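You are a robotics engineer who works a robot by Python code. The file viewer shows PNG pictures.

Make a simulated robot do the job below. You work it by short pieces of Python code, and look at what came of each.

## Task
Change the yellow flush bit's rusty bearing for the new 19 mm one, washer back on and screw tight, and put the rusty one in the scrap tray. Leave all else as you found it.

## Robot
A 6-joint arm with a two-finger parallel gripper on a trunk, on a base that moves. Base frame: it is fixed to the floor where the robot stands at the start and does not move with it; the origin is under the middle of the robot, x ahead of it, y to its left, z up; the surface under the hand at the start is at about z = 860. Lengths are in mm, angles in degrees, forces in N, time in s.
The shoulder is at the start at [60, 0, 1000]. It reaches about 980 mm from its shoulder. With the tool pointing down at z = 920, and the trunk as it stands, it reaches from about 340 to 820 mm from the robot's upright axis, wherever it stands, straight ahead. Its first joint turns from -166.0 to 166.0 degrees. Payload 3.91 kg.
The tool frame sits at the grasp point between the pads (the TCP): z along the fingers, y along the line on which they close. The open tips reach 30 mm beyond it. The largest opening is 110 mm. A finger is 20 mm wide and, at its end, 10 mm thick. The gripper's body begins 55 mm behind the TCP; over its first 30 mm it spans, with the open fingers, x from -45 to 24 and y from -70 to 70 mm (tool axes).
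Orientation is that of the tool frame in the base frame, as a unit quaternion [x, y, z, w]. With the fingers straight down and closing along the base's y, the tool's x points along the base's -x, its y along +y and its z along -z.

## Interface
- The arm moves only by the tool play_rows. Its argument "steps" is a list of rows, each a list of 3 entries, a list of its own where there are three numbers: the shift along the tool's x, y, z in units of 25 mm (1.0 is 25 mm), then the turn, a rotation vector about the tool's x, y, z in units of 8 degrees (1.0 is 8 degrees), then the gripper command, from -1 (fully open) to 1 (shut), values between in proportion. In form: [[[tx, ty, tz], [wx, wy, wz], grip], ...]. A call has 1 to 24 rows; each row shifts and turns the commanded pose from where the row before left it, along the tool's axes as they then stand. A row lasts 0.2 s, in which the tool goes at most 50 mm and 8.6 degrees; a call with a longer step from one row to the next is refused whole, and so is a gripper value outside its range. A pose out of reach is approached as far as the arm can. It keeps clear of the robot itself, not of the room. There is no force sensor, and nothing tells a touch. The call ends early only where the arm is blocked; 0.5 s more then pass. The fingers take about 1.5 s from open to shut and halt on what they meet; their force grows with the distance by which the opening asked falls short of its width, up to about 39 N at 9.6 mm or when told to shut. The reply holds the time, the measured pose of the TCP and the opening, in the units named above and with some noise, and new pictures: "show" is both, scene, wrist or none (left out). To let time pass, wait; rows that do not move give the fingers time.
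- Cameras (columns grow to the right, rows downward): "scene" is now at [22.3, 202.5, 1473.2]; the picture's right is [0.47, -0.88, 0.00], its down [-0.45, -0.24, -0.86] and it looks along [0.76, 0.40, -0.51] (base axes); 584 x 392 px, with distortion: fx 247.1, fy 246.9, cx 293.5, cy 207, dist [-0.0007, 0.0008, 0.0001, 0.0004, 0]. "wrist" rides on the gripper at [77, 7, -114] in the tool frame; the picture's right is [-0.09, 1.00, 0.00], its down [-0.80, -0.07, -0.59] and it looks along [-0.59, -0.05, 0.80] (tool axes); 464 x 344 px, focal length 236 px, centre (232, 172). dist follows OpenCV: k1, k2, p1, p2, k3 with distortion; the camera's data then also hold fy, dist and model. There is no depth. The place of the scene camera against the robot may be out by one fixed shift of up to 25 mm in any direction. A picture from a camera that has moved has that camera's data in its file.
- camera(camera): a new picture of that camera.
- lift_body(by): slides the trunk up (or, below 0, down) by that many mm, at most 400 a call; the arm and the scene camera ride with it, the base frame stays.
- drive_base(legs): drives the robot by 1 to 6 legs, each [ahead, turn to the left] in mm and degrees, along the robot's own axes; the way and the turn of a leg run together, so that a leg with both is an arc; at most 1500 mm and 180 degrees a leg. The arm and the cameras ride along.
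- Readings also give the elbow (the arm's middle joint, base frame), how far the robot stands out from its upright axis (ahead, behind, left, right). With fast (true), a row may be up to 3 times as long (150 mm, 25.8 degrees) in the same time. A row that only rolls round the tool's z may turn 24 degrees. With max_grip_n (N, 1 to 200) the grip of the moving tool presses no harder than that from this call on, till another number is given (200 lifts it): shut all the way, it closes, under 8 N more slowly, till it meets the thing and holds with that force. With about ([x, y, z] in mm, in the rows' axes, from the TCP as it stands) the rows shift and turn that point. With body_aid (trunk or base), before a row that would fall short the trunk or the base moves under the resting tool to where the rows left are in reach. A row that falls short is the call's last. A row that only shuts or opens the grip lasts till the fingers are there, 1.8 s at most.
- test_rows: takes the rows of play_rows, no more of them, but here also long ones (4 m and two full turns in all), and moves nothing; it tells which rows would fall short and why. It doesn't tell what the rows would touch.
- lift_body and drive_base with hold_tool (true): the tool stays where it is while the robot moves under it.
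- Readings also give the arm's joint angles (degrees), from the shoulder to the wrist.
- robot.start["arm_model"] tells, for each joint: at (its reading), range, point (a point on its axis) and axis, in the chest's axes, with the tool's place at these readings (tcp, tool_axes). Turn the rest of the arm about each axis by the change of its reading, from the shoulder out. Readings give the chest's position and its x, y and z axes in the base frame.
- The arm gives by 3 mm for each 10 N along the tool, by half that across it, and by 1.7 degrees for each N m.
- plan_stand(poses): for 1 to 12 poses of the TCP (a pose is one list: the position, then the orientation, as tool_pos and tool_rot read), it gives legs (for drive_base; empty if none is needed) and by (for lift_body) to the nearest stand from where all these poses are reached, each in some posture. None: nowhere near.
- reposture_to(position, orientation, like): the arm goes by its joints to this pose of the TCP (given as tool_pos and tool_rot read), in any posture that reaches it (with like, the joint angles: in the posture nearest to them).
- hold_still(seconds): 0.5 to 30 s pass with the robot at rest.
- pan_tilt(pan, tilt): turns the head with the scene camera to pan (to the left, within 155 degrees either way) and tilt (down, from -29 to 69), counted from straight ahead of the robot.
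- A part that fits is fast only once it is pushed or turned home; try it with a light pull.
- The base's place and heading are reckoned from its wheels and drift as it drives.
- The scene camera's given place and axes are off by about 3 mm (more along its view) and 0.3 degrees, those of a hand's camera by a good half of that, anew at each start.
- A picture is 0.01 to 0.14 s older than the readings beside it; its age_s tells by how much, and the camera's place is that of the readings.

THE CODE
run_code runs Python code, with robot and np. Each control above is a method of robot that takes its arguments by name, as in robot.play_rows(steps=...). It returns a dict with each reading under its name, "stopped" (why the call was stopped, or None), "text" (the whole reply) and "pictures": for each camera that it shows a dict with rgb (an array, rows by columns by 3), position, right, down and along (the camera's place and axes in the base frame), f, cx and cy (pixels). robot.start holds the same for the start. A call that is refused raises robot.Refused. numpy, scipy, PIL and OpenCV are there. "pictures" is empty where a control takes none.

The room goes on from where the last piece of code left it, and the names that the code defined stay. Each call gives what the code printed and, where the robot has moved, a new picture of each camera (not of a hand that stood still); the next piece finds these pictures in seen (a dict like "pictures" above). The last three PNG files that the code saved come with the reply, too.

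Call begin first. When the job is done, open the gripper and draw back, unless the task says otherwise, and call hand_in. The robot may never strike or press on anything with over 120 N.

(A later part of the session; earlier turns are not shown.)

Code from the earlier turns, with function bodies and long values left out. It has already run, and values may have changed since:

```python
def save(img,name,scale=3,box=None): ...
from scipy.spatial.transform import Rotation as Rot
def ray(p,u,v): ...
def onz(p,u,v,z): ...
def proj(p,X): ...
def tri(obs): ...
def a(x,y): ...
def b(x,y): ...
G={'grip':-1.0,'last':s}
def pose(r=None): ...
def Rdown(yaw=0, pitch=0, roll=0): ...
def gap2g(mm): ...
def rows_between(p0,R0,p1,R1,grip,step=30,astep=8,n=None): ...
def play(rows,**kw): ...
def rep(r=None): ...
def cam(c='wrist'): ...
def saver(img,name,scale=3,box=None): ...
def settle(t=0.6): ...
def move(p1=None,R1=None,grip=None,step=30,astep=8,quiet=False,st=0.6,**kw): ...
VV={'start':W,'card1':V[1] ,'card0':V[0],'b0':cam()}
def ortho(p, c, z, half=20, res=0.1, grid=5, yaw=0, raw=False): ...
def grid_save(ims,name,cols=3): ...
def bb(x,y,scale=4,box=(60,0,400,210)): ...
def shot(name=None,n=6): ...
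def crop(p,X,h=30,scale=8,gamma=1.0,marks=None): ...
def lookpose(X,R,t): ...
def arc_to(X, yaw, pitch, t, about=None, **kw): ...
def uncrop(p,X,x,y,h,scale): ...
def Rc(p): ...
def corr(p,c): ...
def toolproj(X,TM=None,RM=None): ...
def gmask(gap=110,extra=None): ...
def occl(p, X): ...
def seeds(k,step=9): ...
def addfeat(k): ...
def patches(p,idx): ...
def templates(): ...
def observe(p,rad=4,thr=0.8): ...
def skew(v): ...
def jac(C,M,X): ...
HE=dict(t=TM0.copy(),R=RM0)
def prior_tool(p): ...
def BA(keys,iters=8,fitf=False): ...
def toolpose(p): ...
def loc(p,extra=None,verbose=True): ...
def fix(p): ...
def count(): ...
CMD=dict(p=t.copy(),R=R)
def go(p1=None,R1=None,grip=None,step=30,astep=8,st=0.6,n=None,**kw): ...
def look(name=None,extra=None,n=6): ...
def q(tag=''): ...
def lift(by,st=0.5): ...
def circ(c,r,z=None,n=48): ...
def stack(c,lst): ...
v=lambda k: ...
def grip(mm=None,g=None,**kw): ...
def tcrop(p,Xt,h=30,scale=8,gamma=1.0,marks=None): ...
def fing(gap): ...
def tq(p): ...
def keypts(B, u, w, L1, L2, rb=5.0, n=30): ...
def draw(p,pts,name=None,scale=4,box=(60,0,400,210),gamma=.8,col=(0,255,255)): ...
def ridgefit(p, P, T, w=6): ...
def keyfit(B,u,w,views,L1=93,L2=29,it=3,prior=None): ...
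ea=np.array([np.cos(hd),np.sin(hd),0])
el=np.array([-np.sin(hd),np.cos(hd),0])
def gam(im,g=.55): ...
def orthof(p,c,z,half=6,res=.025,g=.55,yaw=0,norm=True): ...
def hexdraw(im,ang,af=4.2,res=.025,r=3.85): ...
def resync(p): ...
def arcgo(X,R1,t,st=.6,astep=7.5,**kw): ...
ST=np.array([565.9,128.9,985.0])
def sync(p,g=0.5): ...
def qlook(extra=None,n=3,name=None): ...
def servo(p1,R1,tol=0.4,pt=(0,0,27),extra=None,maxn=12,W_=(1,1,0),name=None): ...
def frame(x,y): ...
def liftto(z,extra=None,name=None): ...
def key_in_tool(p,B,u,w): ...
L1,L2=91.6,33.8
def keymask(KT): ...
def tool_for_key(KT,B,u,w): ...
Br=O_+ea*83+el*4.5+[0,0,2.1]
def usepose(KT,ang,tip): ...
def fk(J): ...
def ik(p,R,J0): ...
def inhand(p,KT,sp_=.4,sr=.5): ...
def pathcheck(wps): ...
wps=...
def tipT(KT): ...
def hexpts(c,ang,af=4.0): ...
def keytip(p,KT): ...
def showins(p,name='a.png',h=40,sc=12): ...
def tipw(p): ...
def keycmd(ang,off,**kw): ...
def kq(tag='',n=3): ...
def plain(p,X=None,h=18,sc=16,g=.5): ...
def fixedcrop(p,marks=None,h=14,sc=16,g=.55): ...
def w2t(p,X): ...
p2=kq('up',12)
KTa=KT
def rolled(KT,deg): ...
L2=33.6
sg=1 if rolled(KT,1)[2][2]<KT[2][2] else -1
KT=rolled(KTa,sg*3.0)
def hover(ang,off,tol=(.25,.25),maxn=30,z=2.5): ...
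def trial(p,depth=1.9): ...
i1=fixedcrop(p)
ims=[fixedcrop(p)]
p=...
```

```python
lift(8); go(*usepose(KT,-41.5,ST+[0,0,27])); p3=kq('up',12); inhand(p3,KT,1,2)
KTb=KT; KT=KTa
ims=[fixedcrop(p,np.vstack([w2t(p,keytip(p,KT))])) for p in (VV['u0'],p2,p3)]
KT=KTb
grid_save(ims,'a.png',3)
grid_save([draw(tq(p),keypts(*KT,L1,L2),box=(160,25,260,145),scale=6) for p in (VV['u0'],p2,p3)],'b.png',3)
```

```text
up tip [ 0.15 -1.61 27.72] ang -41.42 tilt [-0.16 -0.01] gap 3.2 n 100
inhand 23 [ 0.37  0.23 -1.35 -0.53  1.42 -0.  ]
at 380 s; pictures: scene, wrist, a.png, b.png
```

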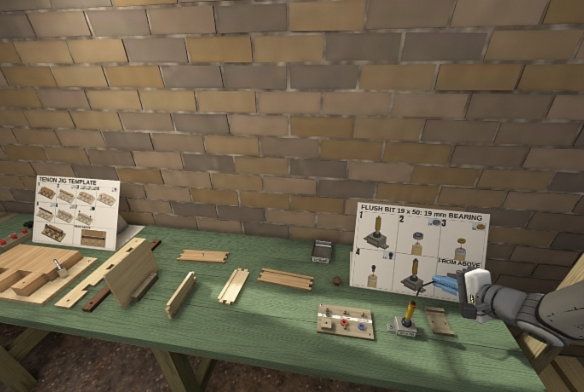

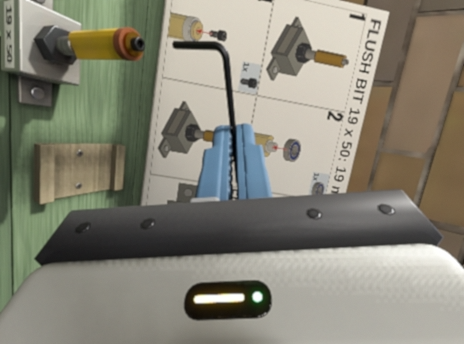

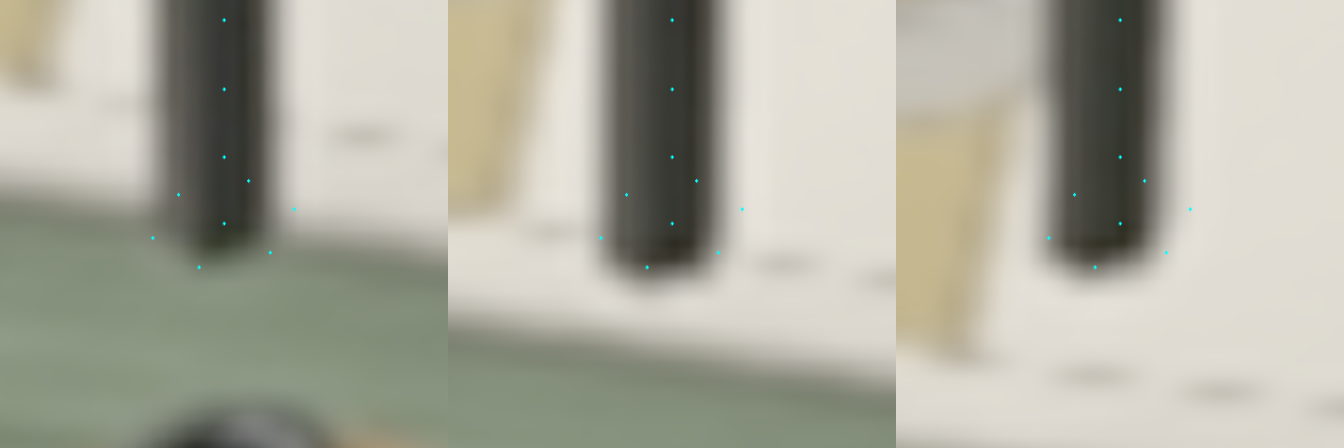

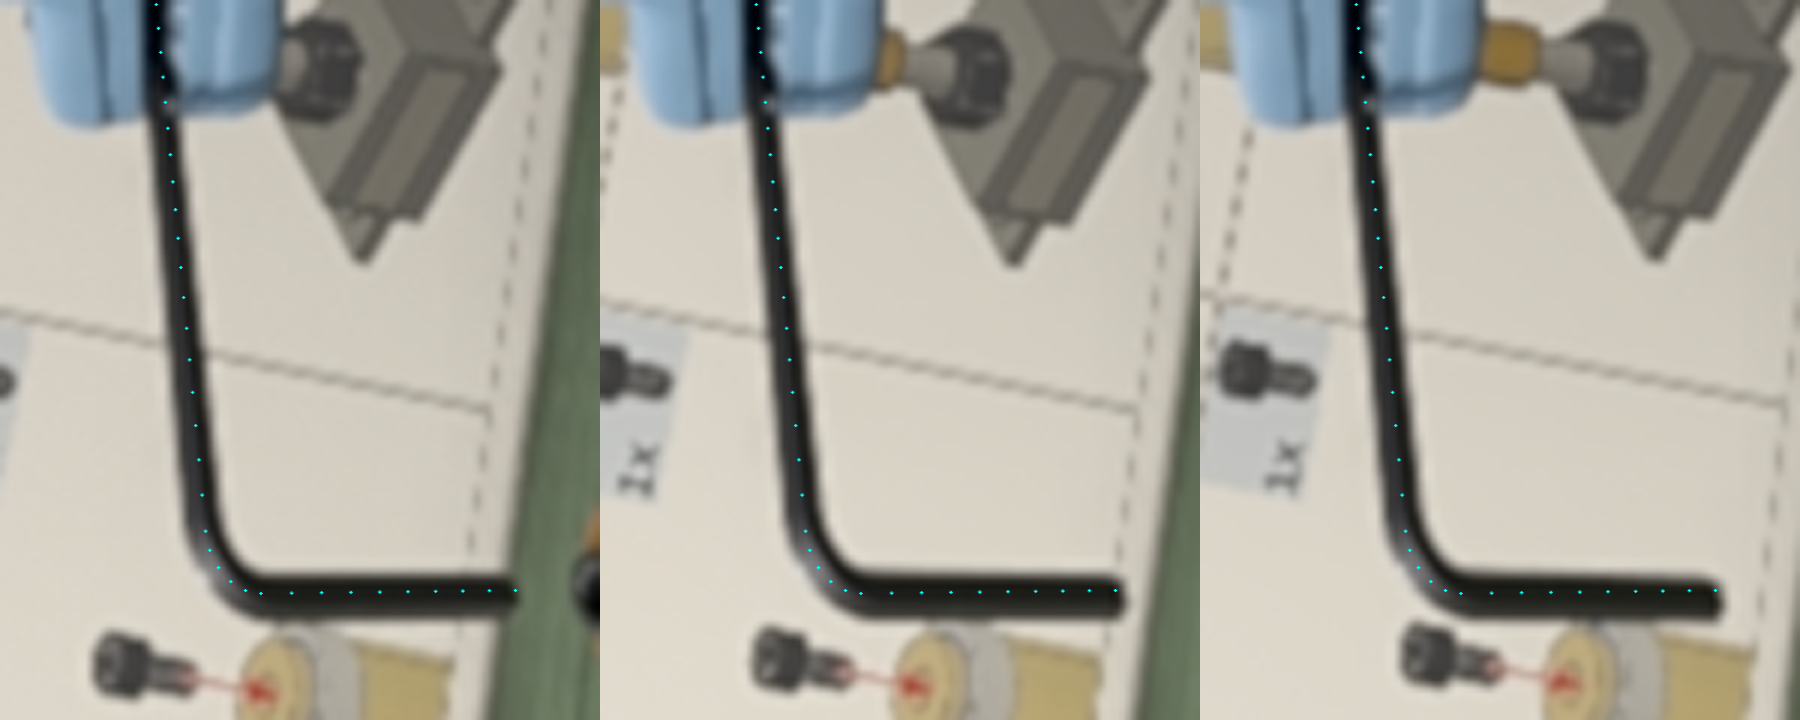

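```python
LOG=[]
def peck(ang,off,depth=1.7,z=2.2):
    Pu,Ru=usepose(KT,ang,ST+np.r_[off,z]); go(Pu,Ru,st=.5); p=qlook(keymask(KT),2); h=tipw(p)-ST
    e=h-np.r_[off,z]; CMD['p']=CMD['p']+e          # a trunk move takes over the pose as it stands
    lift(-depth-h[2]); p2_=qlook(keymask(KT),3); t=tipw(p2_)-ST
    d=ST-p['C']; d[2]=0; d/=np.linalg.norm(d); l=np.cross([0,0,1],d)
    LOG.append((ang,h@d,h@l,t@d,t@l,t[2],p,p2_)); print(f'ang {ang} hover d {h@d:.2f} l {h@l:.2f} z {h[2]:.2f} -> d {t@d:.2f} l {t@l:.2f} z {t[2]:.2f}')
    return t[2]
dv=np.array([.78,.63]); lv=np.array([-.63,.78])
p=kq(); sync(p,.8)
go(*usepose(KT,-41.5,ST+[0,0,6])); p=kq(); sync(p,.6)
for d,l in [(0,2.5),(0,-3),(0,-.5),(.7,-.5),(1.4,-.5),(-.7,-.5),(2.1,-.5),(-1.4,-.5)]:
    z=peck(-41.5,dv*d+lv*l); lift(3.9)
grid_save([fixedcrop(x[7]) for x in LOG],'a.png',4)
```

```text
tip [ 0.15 -1.61 27.72] ang -41.42 tilt [-0.16 -0.01] gap 3.2 n 102
 tip [-1.4  -1.32  6.14] ang -41.38 tilt [-0.16  0.  ] gap 3.2 n 94
ang -41.5 hover d -0.19 l 2.70 z 1.61 -> d -1.10 l 2.84 z -0.85
ang -41.5 hover d 0.26 l -2.05 z 2.20 -> d 0.31 l -2.26 z -0.94
ang -41.5 hover d -0.27 l -1.20 z 2.49 -> d -0.55 l -0.92 z -1.00
ang -41.5 hover d 1.11 l -0.00 z 2.33 -> d 0.93 l -0.34 z -1.10
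ang -41.5 hover d 0.98 l -0.17 z 2.59 -> d 1.45 l -0.58 z -1.62
ang -41.5 hover d -1.27 l -1.07 z 2.51 -> d -0.92 l -1.13 z -1.22
ang -41.5 hover d 2.16 l -0.25 z 2.22 -> d 2.18 l -0.45 z -1.43
ang -41.5 hover d -2.76 l 0.62 z 1.82 -> d -2.53 l 0.53 z -1.26
at 408 s; pictures: scene, wrist, a.png
```

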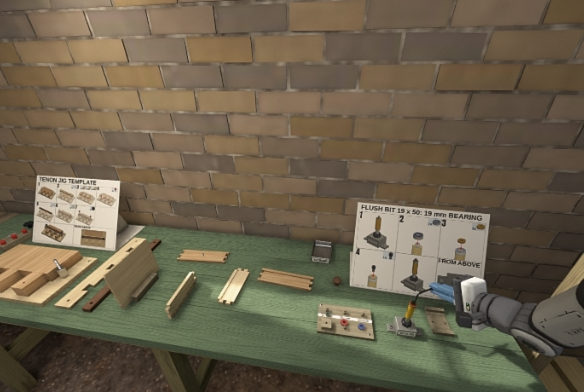

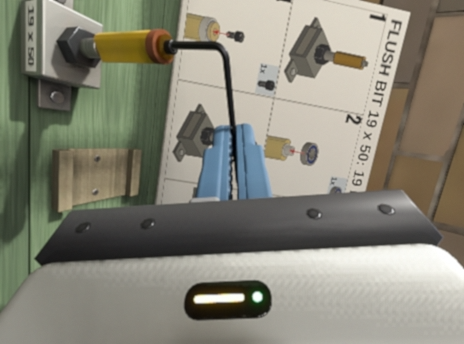

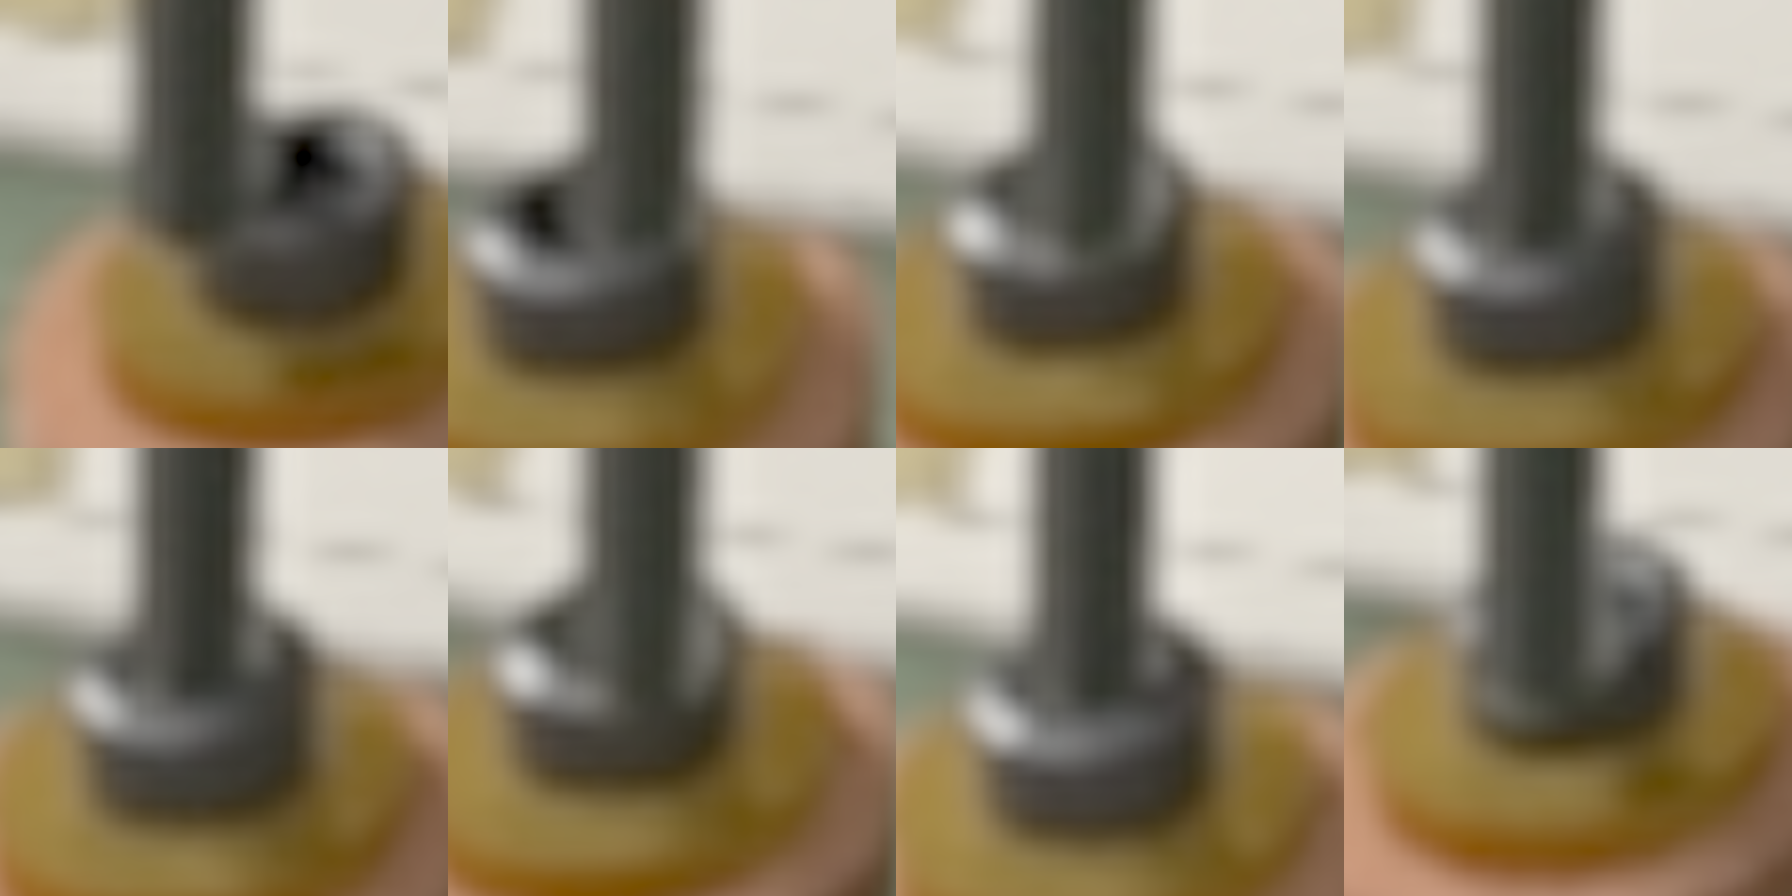

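```python
def peck2(ang,d0,l0,depth=3.0,z=1.5,tol=.33,maxn=25):
    off=dv*d0+lv*l0; Pu,Ru=usepose(KT,ang,ST+np.r_[off,z])
    for i in range(maxn):
        go(Pu+0.02*np.random.randn(3),Ru,st=.5); p=qlook(keymask(KT),2); h=tipw(p)-ST; e=h-np.r_[off,z]
        if np.linalg.norm(e[:2])<tol: break
        CMD['p']=CMD['p']+e*(.8 if np.linalg.norm(e)>2 else max(.25,1/(i+1.5)))
    CMD['p']=Pu+e
    lift(-depth-h[2]); q_=qlook(keymask(KT),3); t=tipw(q_)-ST
    LOG.append((ang,h[:2]@dv,h[:2]@lv,t[:2]@dv,t[:2]@lv,t[2],p,q_)); print(f'{i+1} tries ang {ang} hover d {h[:2]@dv:.2f} l {h[:2]@lv:.2f} z {h[2]:.2f} -> d {t[:2]@dv:.2f} l {t[:2]@lv:.2f} z {t[2]:.2f}')
    return t[2]
n0=len(LOG)
for d,l in [(1.6,-.55),(2.0,-.6),(1.3,-.7),(1.7,-.9)]:
    z=peck2(-41,d,l)
    if z<-2.4: break
    lift(4.5)
grid_save([fixedcrop(x[7]) for x in LOG[n0:]],'a.png',4)
```

```text
12 tries ang -41 hover d 1.55 l -0.88 z 1.48 -> d 0.99 l -0.58 z -1.17
8 tries ang -41 hover d 2.07 l -0.35 z 2.49 -> d 2.22 l -0.56 z -3.05
at 430 s; pictures: scene, wrist, a.png
```

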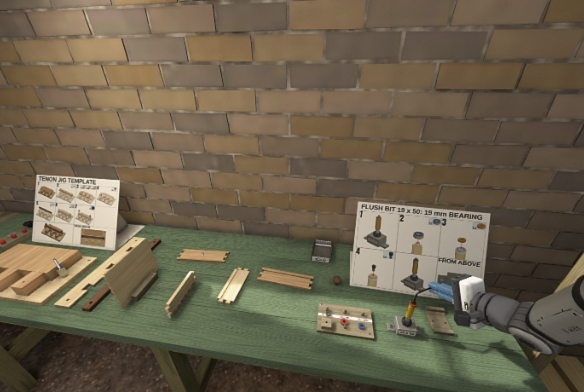

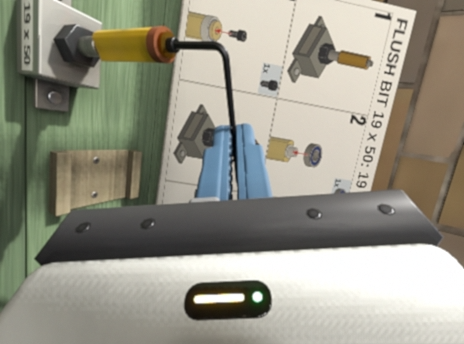

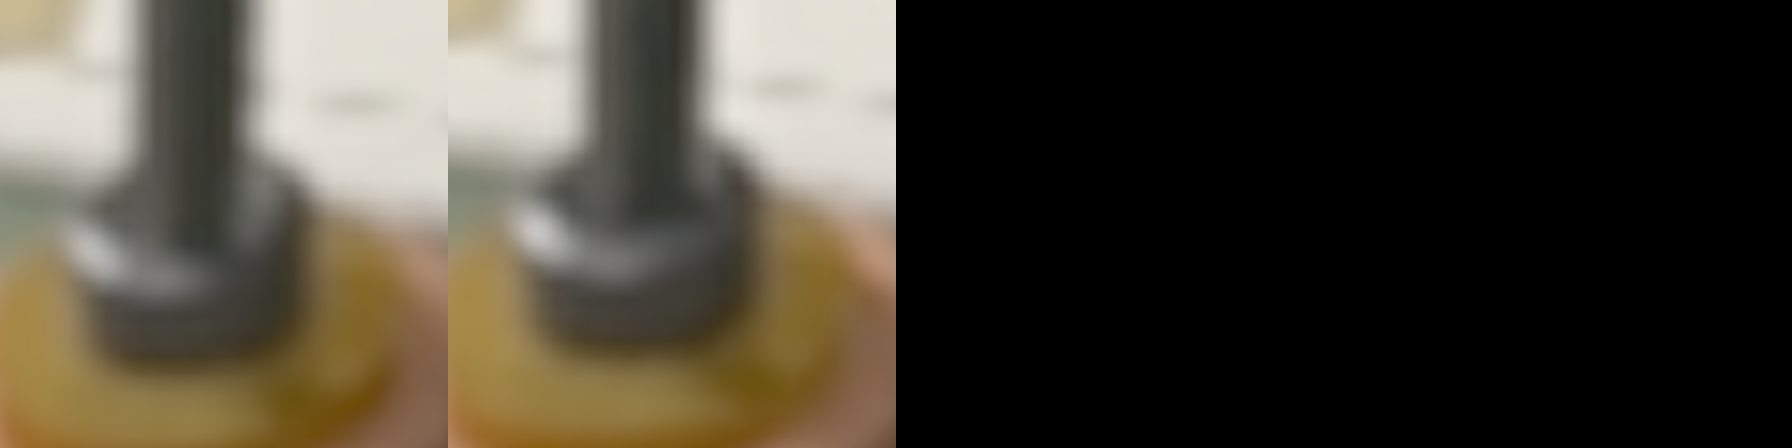

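```python
for i in range(3):
    lift(-1.0); p=kq(f'cmd {-4-i}',4)
inhand(p,KT,1,2); VV['in0']=p
showins(p,'a.png',30,12);
```

```text
cmd -4 tip [ 2.1   0.86 -3.88] ang -41.41 tilt [-0.26  0.08] gap 3.2 n 81
cmd -5 tip [ 2.11  0.75 -4.  ] ang -41.44 tilt [-0.29  0.25] gap 3.2 n 79
cmd -6 tip [ 2.13  0.63 -4.16] ang -41.36 tilt [-0.27  0.27] gap 3.2 n 78
inhand 22 [ 0.43  0.28 -1.75 -0.66  1.84 -0.25]
at 433 s; pictures: scene, wrist, a.png
```

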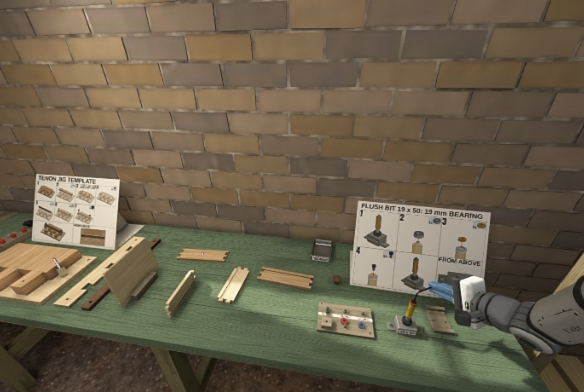

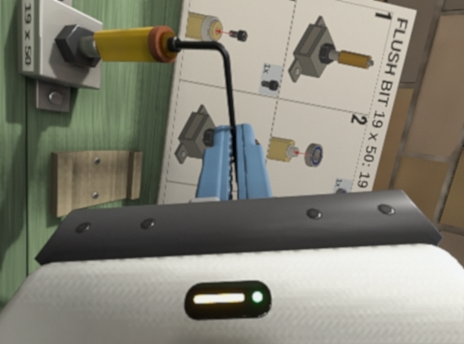

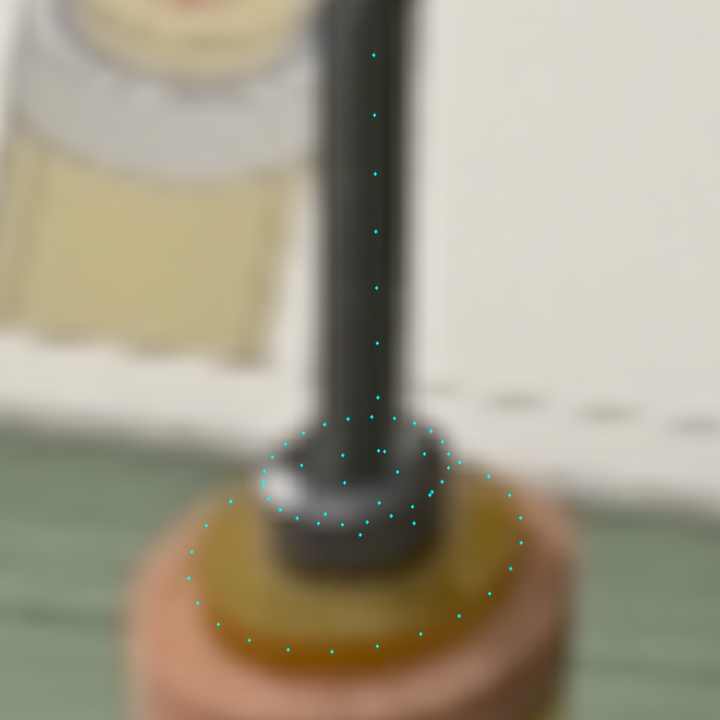

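```python
lift(0.8); p=kq()
tipfix=w2t(p,ST+[0,0,-3.15]); print(tipfix,tipT(KT))
KT=(KT[0]+tipfix-tipT(KT),KT[1],KT[2]); p=kq('new')
print('cmd tip',CMD['p']+CMD['R'].apply(tipT(KT))-ST)
def turn(deg,astep=2.,dz=0,st=.6):
    n=max(1,int(np.ceil(abs(deg)/astep))); rows=[]; pp,RR=CMD['p'],CMD['R']; p0,R0=pp,RR
    for i in range(1,n+1):
        Z=Rot.from_euler('z',deg*i/n,degrees=True); pi=ST+Z.apply(p0-ST)+[0,0,dz*i/n]; Ri=Z*R0
        rows+=rows_between(pp,RR,pi,Ri,G['grip'],45,24,n=1); pp,RR=pi,Ri
    r=play(rows); CMD['p'],CMD['R']=pp,RR
    if st: settle(st)
    return r
def cang(): u_=CMD['R'].apply(KT[1]); return round(np.degrees(np.arctan2(u_[1],u_[0])),2)
def kview(p): return np.ascontiguousarray(np.rot90(draw(tq(p),keypts(*KT,L1,L2),box=(140,20,260,145),scale=4),-1))
ims=[kview(p)]
for i in range(3):
    turn(4); p=kq(str(cang()),4); inhand(p,KT,1,2); ims.append(kview(p))
grid_save(ims,'a.png',4)
```

```text
tip [ 2.14  0.67 -4.18] ang -41.37 tilt [-0.27  0.28] gap 3.2 n 79
[ 58.57 -30.39  37.52] [ 57.4  -30.43  39.69]
new tip [-0.    0.01 -3.15] ang -41.37 tilt [-0.28  0.28] gap 3.2 n 79
cmd tip [-0.31  0.35 -4.18]
-37.0 tip [-0.22 -0.07 -3.38] ang -37.27 tilt [-0.17  0.19] gap 3.2 n 82
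inhand 23 [-0.38  0.4  -2.85 -0.58  2.83 -0.16]
-33.0 tip [-0.21 -0.02 -3.  ] ang -33.14 tilt [0.11 0.34] gap 3.2 n 77
inhand 23 [-0.47  0.35 -1.92 -0.41  1.87  0.15]
-29.0 tip [-0.2   0.08 -3.18] ang -29.35 tilt [0.17 0.01] gap 3.2 n 81
inhand 23 [-0.46  0.44 -2.57 -0.5   2.53  0.19]
at 438 s; pictures: scene, wrist, a.png
```

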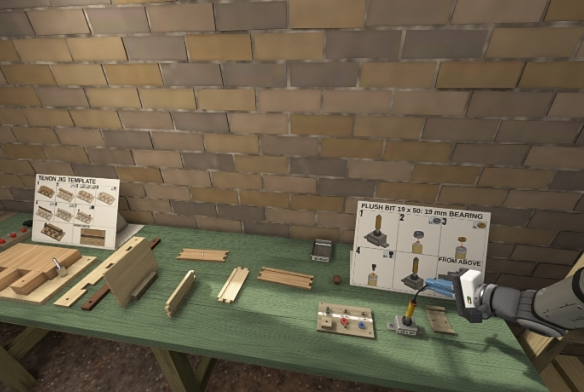

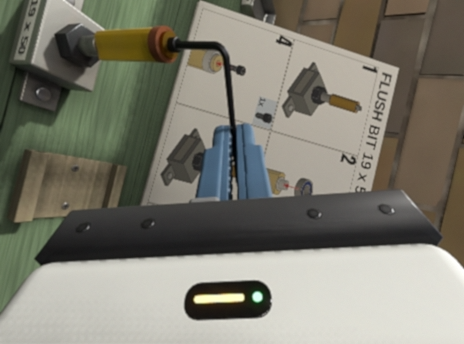

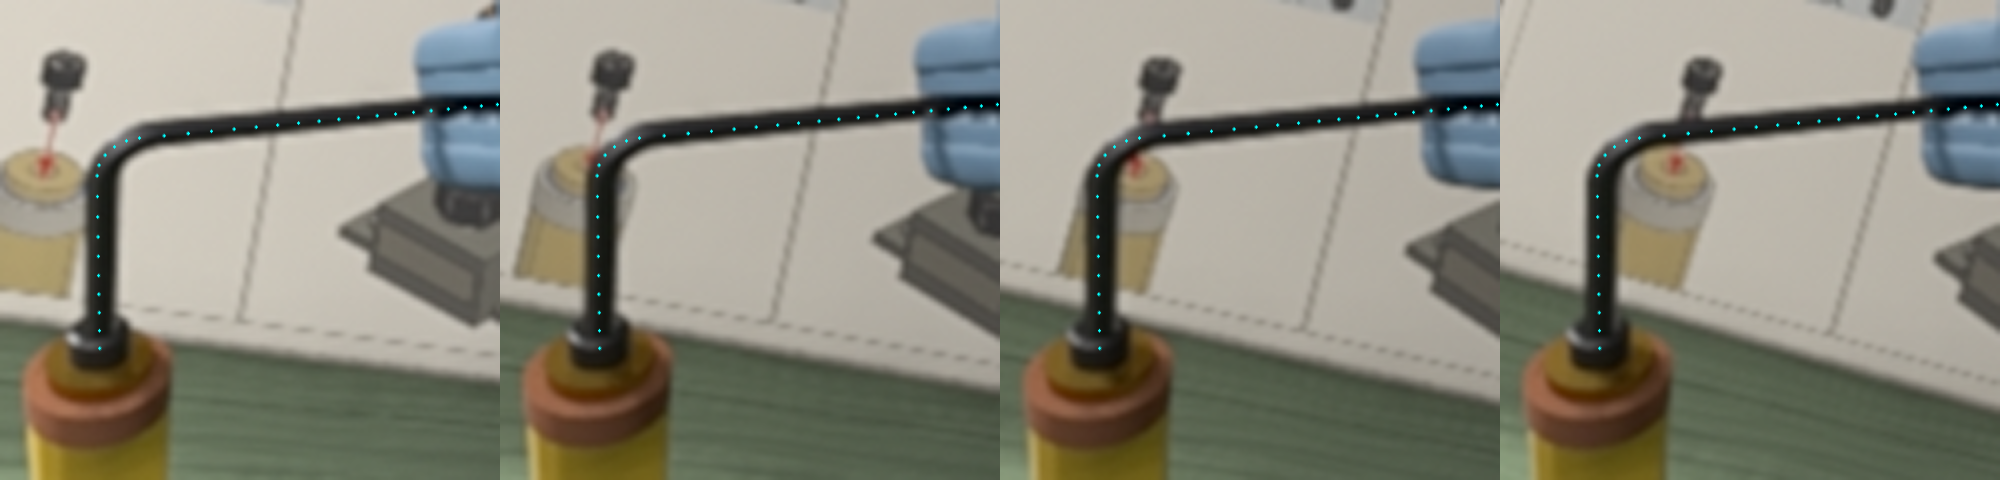

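```python
ims=[]
for i in range(4):
    turn(4); p=kq(str(cang()),4); inhand(p,KT,1,2); ims.append(kview(p))
    u_=p['vR'].apply(KT[1])
    if abs(np.degrees(np.arctan2(u_[1],u_[0]))-cang())>1.5 or np.linalg.norm((tipw(p)-ST)[:2])>2: break
grid_save(ims,'a.png',4)
```

```text
-25.0 tip [-0.01 -0.17 -3.39] ang -25.35 tilt [-0.    0.32] gap 3.2 n 86
inhand 23 [-0.34  0.45 -4.31 -0.76  4.31 -0.09]
-21.0 tip [-0.08 -0.19 -2.93] ang -21.79 tilt [0.17 0.25] gap 3.2 n 88
inhand 23 [-0.35  0.37 -3.83 -0.7   3.83 -0.07]
-17.0 tip [-0.13 -0.16 -2.75] ang -17.53 tilt [0.29 0.42] gap 3.2 n 88
inhand 22 [-0.38  0.4  -3.62 -0.66  3.6   0.16]
-13.0 tip [-0.19 -0.1  -3.27] ang -13.56 tilt [0.01 0.05] gap 3.2 n 90
inhand 23 [-0.35  0.45 -4.64 -0.82  4.65 -0.04]
at 444 s; pictures: scene, wrist, a.png
```

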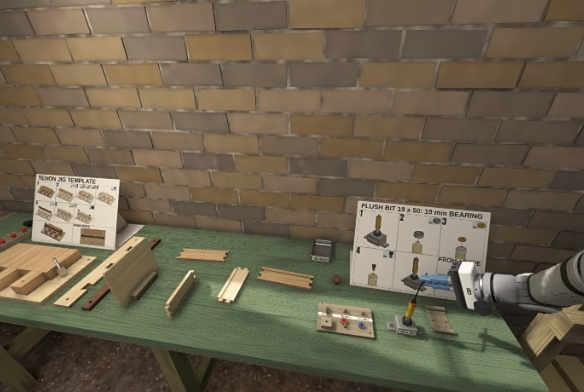

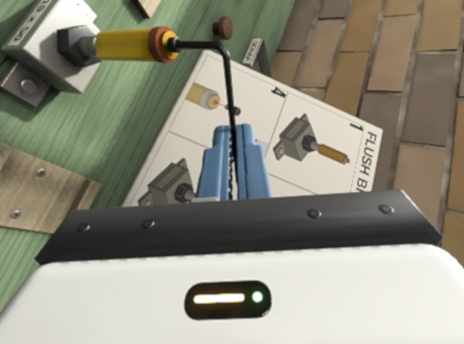

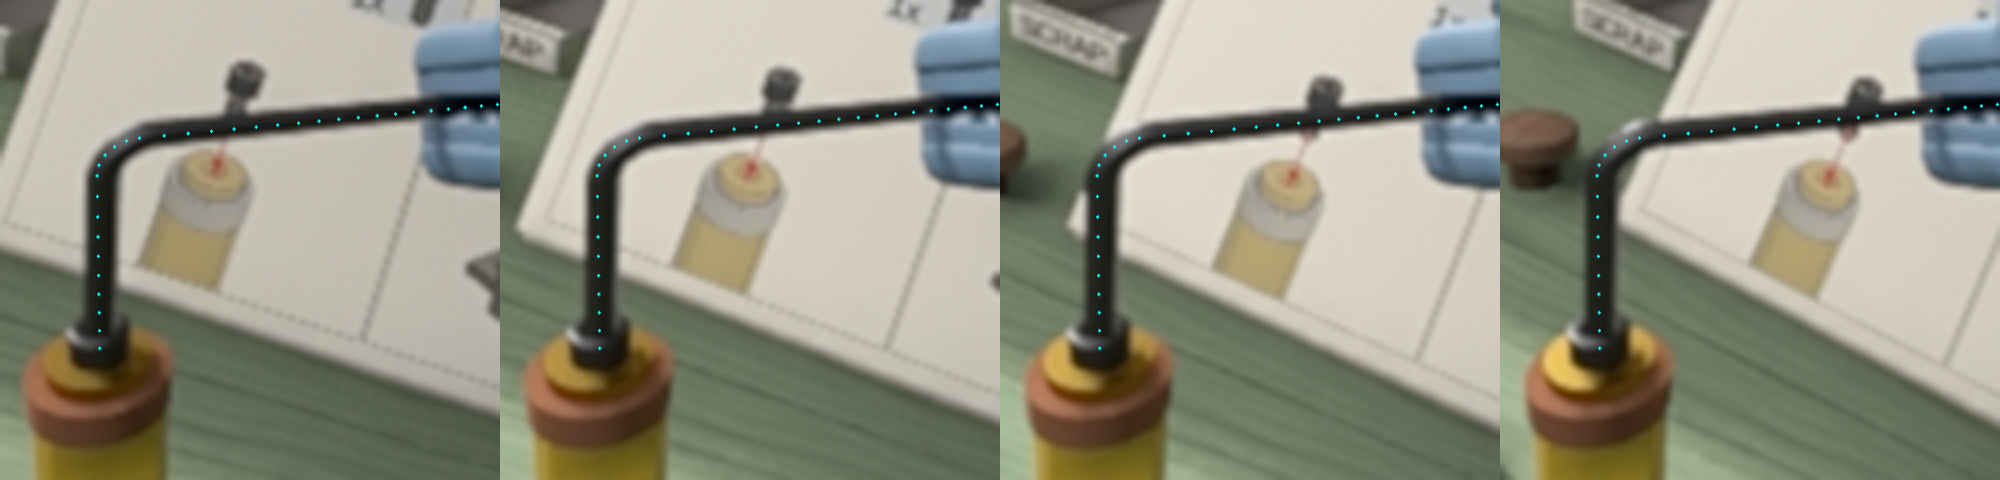

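```python
ims=[]
for i in range(8):
    turn(6.5); p=kq(str(cang()),3); inhand(p,KT,1,2); ims.append(kview(p))
    u_=p['vR'].apply(KT[1])
    if abs(np.degrees(np.arctan2(u_[1],u_[0]))-cang())>1.8 or np.linalg.norm((tipw(p)-ST)[:2])>2: break
grid_save(ims,'a.png',4); rep()
```

```text
-6.5 tip [-0.13  0.46 -3.08] ang -7.03 tilt [0.04 0.34] gap 3.2 n 89
inhand 23 [-0.32  0.22 -3.04 -0.63  3.03 -0.34]
0.0 tip [-0.15  0.28 -3.1 ] ang -0.52 tilt [ 0.1  -0.02] gap 3.2 n 84
inhand 23 [-0.27  0.1  -2.49 -0.58  2.49 -0.66]
6.5 tip [-0.29  0.64 -2.97] ang 6.18 tilt [-0.02  0.22] gap 3.2 n 75
inhand 22 [-0.37  0.14 -1.6  -0.39  1.57 -0.33]
13.0 tip [-0.35  0.6  -2.87] ang 12.58 tilt [0.03 0.37] gap 3.2 n 79
inhand 21 [-0.48  0.16 -2.03 -0.45  1.99 -0.08]
19.5 tip [-0.21  0.55 -3.35] ang 19.0 tilt [-0.07  0.24] gap 3.2 n 84
inhand 20 [-0.52  0.34 -2.17 -0.46  2.12  0.09]
26.0 tip [-0.29  0.35 -3.03] ang 25.75 tilt [-0.17  0.21] gap 3.2 n 78
inhand 20 [-0.55  0.3  -2.94 -0.55  2.9  -0.  ]
32.5 tip [-0.6   0.91 -3.59] ang 32.24 tilt [-0.13 -0.  ] gap 3.2 n 81
inhand 22 [-0.61  0.32 -2.28 -0.45  2.22  0.31]
39.0 tip [-1.37  1.68 -3.45] ang 38.7 tilt [-0.01 -0.19] gap 3.2 n 73
inhand 21 [-0.67  0.26 -1.94 -0.38  1.87  0.13]
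t 457.6 pos [ 622.6  151.3 1025.6] rot [-0.283, 0.806, 0.491, -0.173] gap 3.2 J [-0.8, 52.3, 0.0, 68.6, 46.2, 103.7, -45.9]
at 458 s; pictures: scene, wrist, a.png
```

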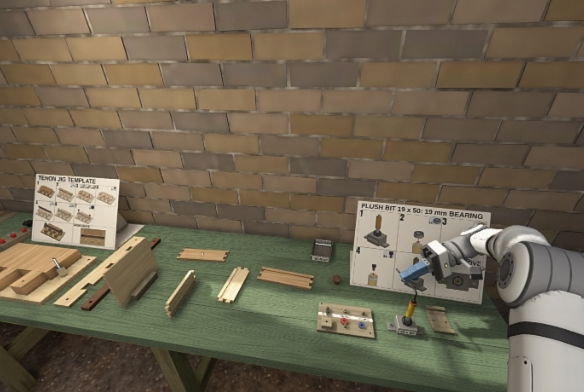

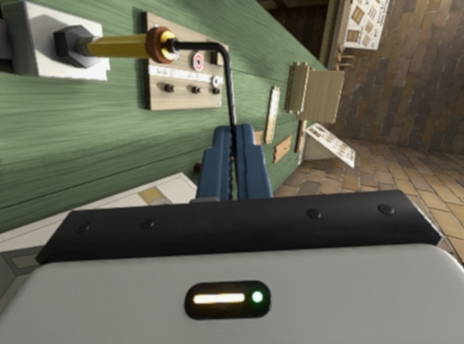

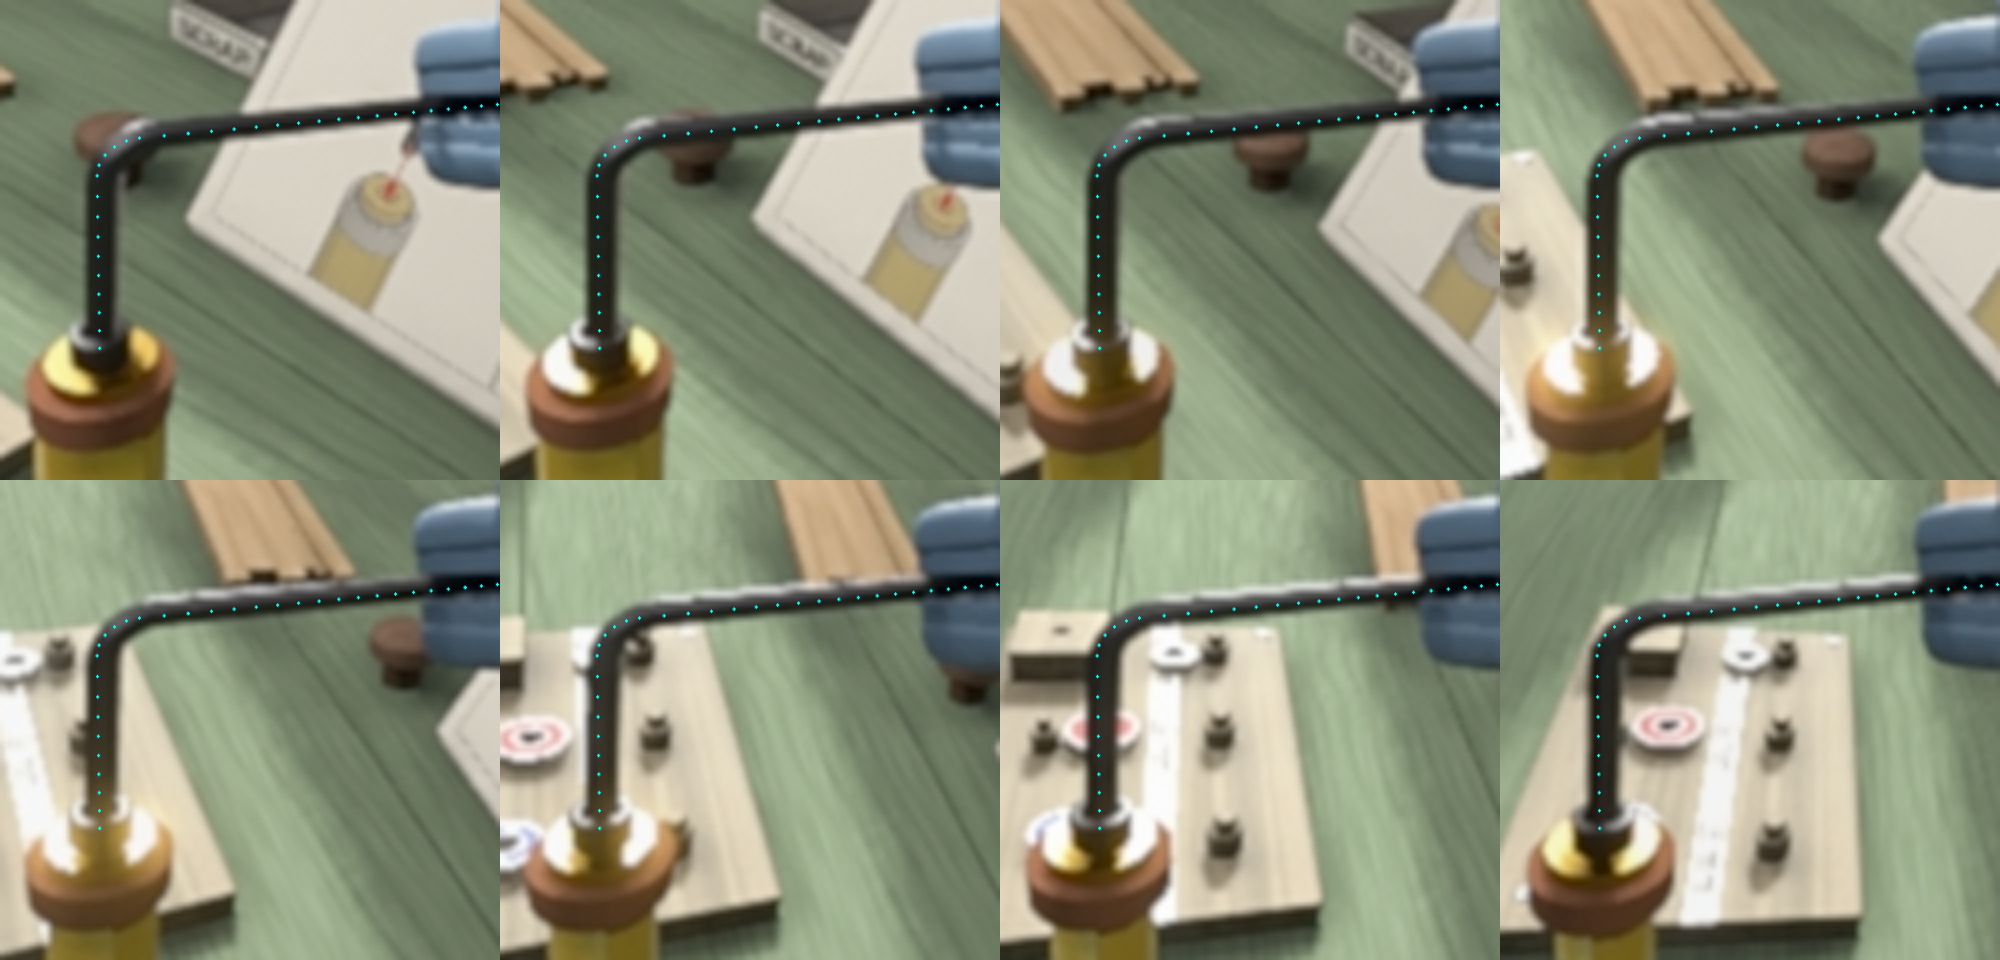

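```python
CMD['p']=CMD['p']+[-1.2,1.4,0]; turn(-3); p=kq('eased')
lift(5); p=kq('out'); lift(25); p=kq('up',8); CMD['p']=p['vp'].copy()
uu=np.array([-1,0,.043]);uu/=np.linalg.norm(uu); Bn=np.array([57.8,-.4,21.9]); ww=tipT(KT)-Bn; ww-=uu*(ww@uu); print(np.linalg.norm(ww)); ww/=np.linalg.norm(ww)
KT=inhand(p,(Bn,uu,ww)); print(KT)
go(*usepose(KT,0,ST+[0,0,45]));go(*usepose(KT,-42,ST+[0,0,55]))
for p_,R_ in wps[1::-1]: go(p_,R_)
Pt,Rt=tool_for_key(KT,Br,-ea,el)
go(Pt+[0,0,70],Rt); p=qlook(keymask(KT)); sync(p,.9)
p=servo(Pt+[0,0,8],Rt,.6,extra=keymask(KT),name='g10')
draw(p['v'],np.vstack([keypts(Br,-ea,el,L1,L2),p['vp']+p['vR'].apply(keypts(*KT,L1,L2))]),'a.png');
```

```text
eased tip [-1.32  1.83 -3.71] ang 35.81 tilt [-0.07 -0.04] gap 3.2 n 75
out tip [-1.66  1.86 -2.67] ang 35.91 tilt [0.42 0.1 ] gap 3.2 n 79
up tip [-2.63  1.14 23.72] ang 35.96 tilt [ 0.07 -0.16] gap 3.2 n 89
33.820829025686436
inhand 23 [-0.33 -0.27 -0.52 -0.13  0.48 -0.09]
(array([57.47, -0.67, 21.38]), array([-1.  ,  0.  ,  0.05]), array([ 0.02, -0.89,  0.46]))
servo 6 e [-0.44  0.01  0.43] [ 0.   -0.07 -0.03] n 60 sd 0.26 J [7.8, 50.6, 0.0, 83.6, 25.7, 64.3, 137.3] gap 3.2 t 480.9
at 481 s; pictures: scene, wrist, a.png
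```

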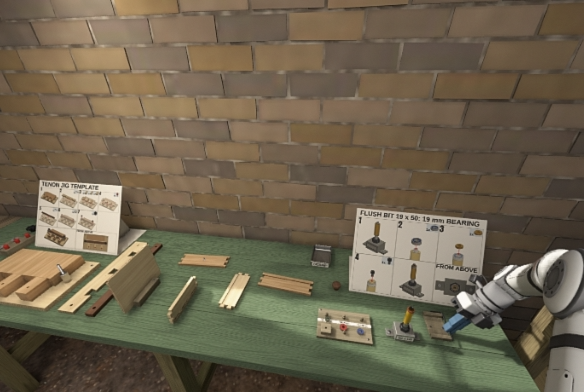

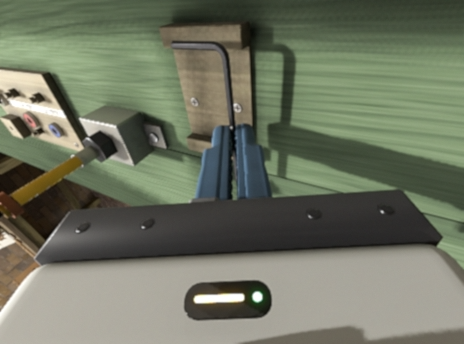

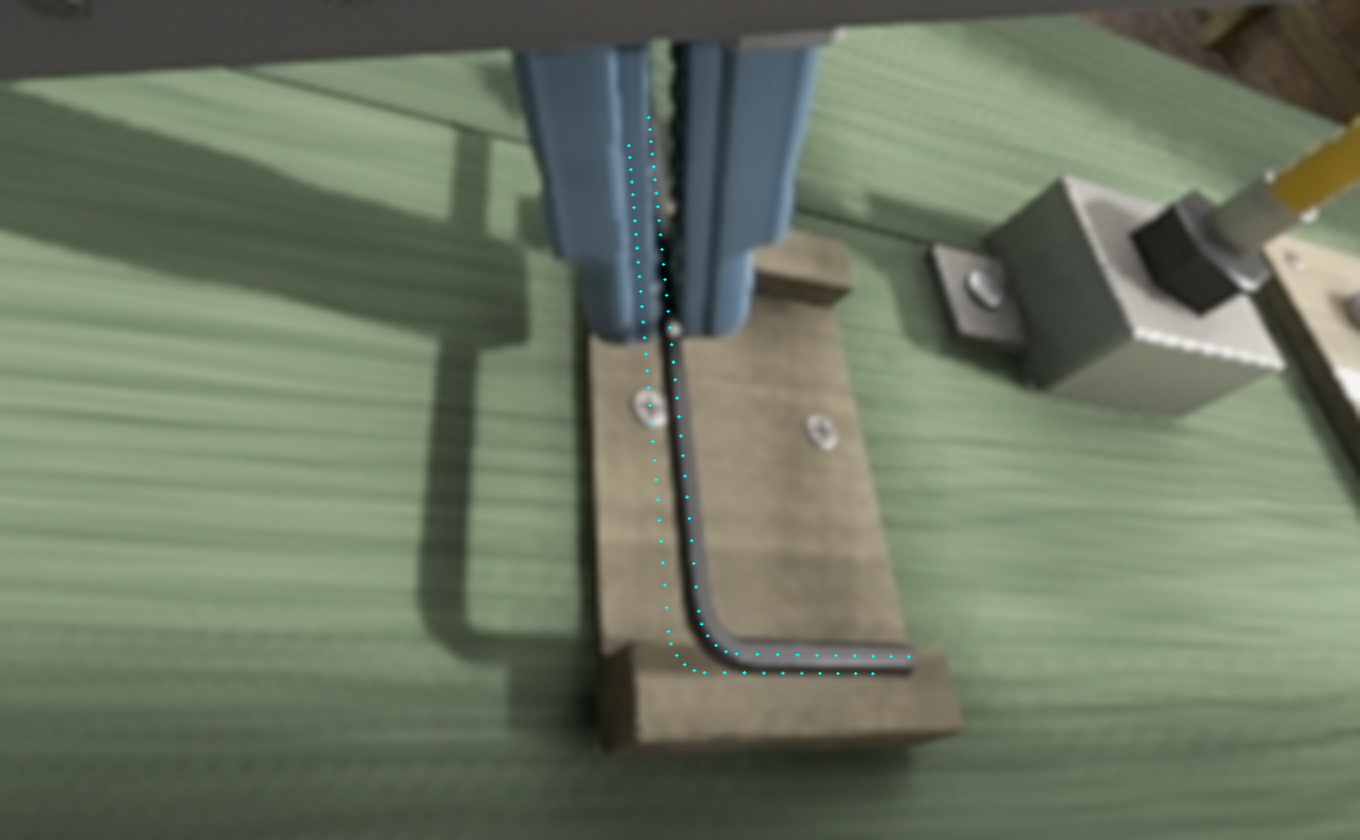

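```python
p=liftto(Pt[2]+.3,keymask(KT)); print(grip(11)); p=qlook(name='g11',n=6)
go(CMD['p']+CMD['R'].apply([0,0,-30])); p=qlook(name='g12',n=6)
Bk,uk,wk=keyfit(Br,-ea,el,[v('g11'),v('g12')],L1,L2); print(Bk-Br,uk*100+ea*100,wk*100-el*100)
draw(p['v'],keypts(Br,-ea,el,L1,L2),'b.png')
go(CMD['p']+[0,0,60]); go([570,10,1120],Rdown(-150)); 
print(G['last']['chest position']); lift(1000-G['last']['chest position'][2]); print(CMD['p'],G['last']['tool_pos'])
go([570,10,1060],Rdown(-65)); go([600,60,1060],Rdown(20)); grip(110)
p=qlook(); sync(p,.9)
go(lookpose(ST,Rdown(20),[58,0,65]),Rdown(20))
arcgo(ST,Rdown(20),[58,3,-45]); p=look('h6',n=8)
arcgo(ST,Rdown(70),[58,3,-45]); p=look('h7',n=8)
arcgo(ST,Rdown(20),[58,3,-45]);arcgo(ST,Rdown(20),[58,0,65])
grid_save([hexdraw(orthof(v(k),ST,985,g=.8),18) for k in ['h1','h6','h5','h7']],'a.png',4)
```

```text
liftto [637.    -0.09 895.71] gap 3.2
10.9
33 0.14419203862073668 width 4.171341974620361
[ -1.35  -8.48 -13.52] [152.17   4.16  76.53] [15.31 -7.26 45.68]
[-0.7, -0.1, 1085.4]
[ 570.    10.  1034.6] [572.8, 10.2, 1035.6]
h6 vis [622.14 146.73 941.33] vis-cmd [0.72 0.81 1.33] [-0.11 -0.1   0.18] read-vis [-1.24 -0.63 -0.23] n 75 sd 0.18 gap 109.3
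h7 vis [588.73 181.64 941.83] vis-cmd [ 0.18 -0.73  1.83] [-0.14 -0.09 -0.07] read-vis [-0.63 -0.04  0.97] n 92 sd 0.16 gap 109.3
at 510 s; pictures: scene, wrist, b.png, a.png
```

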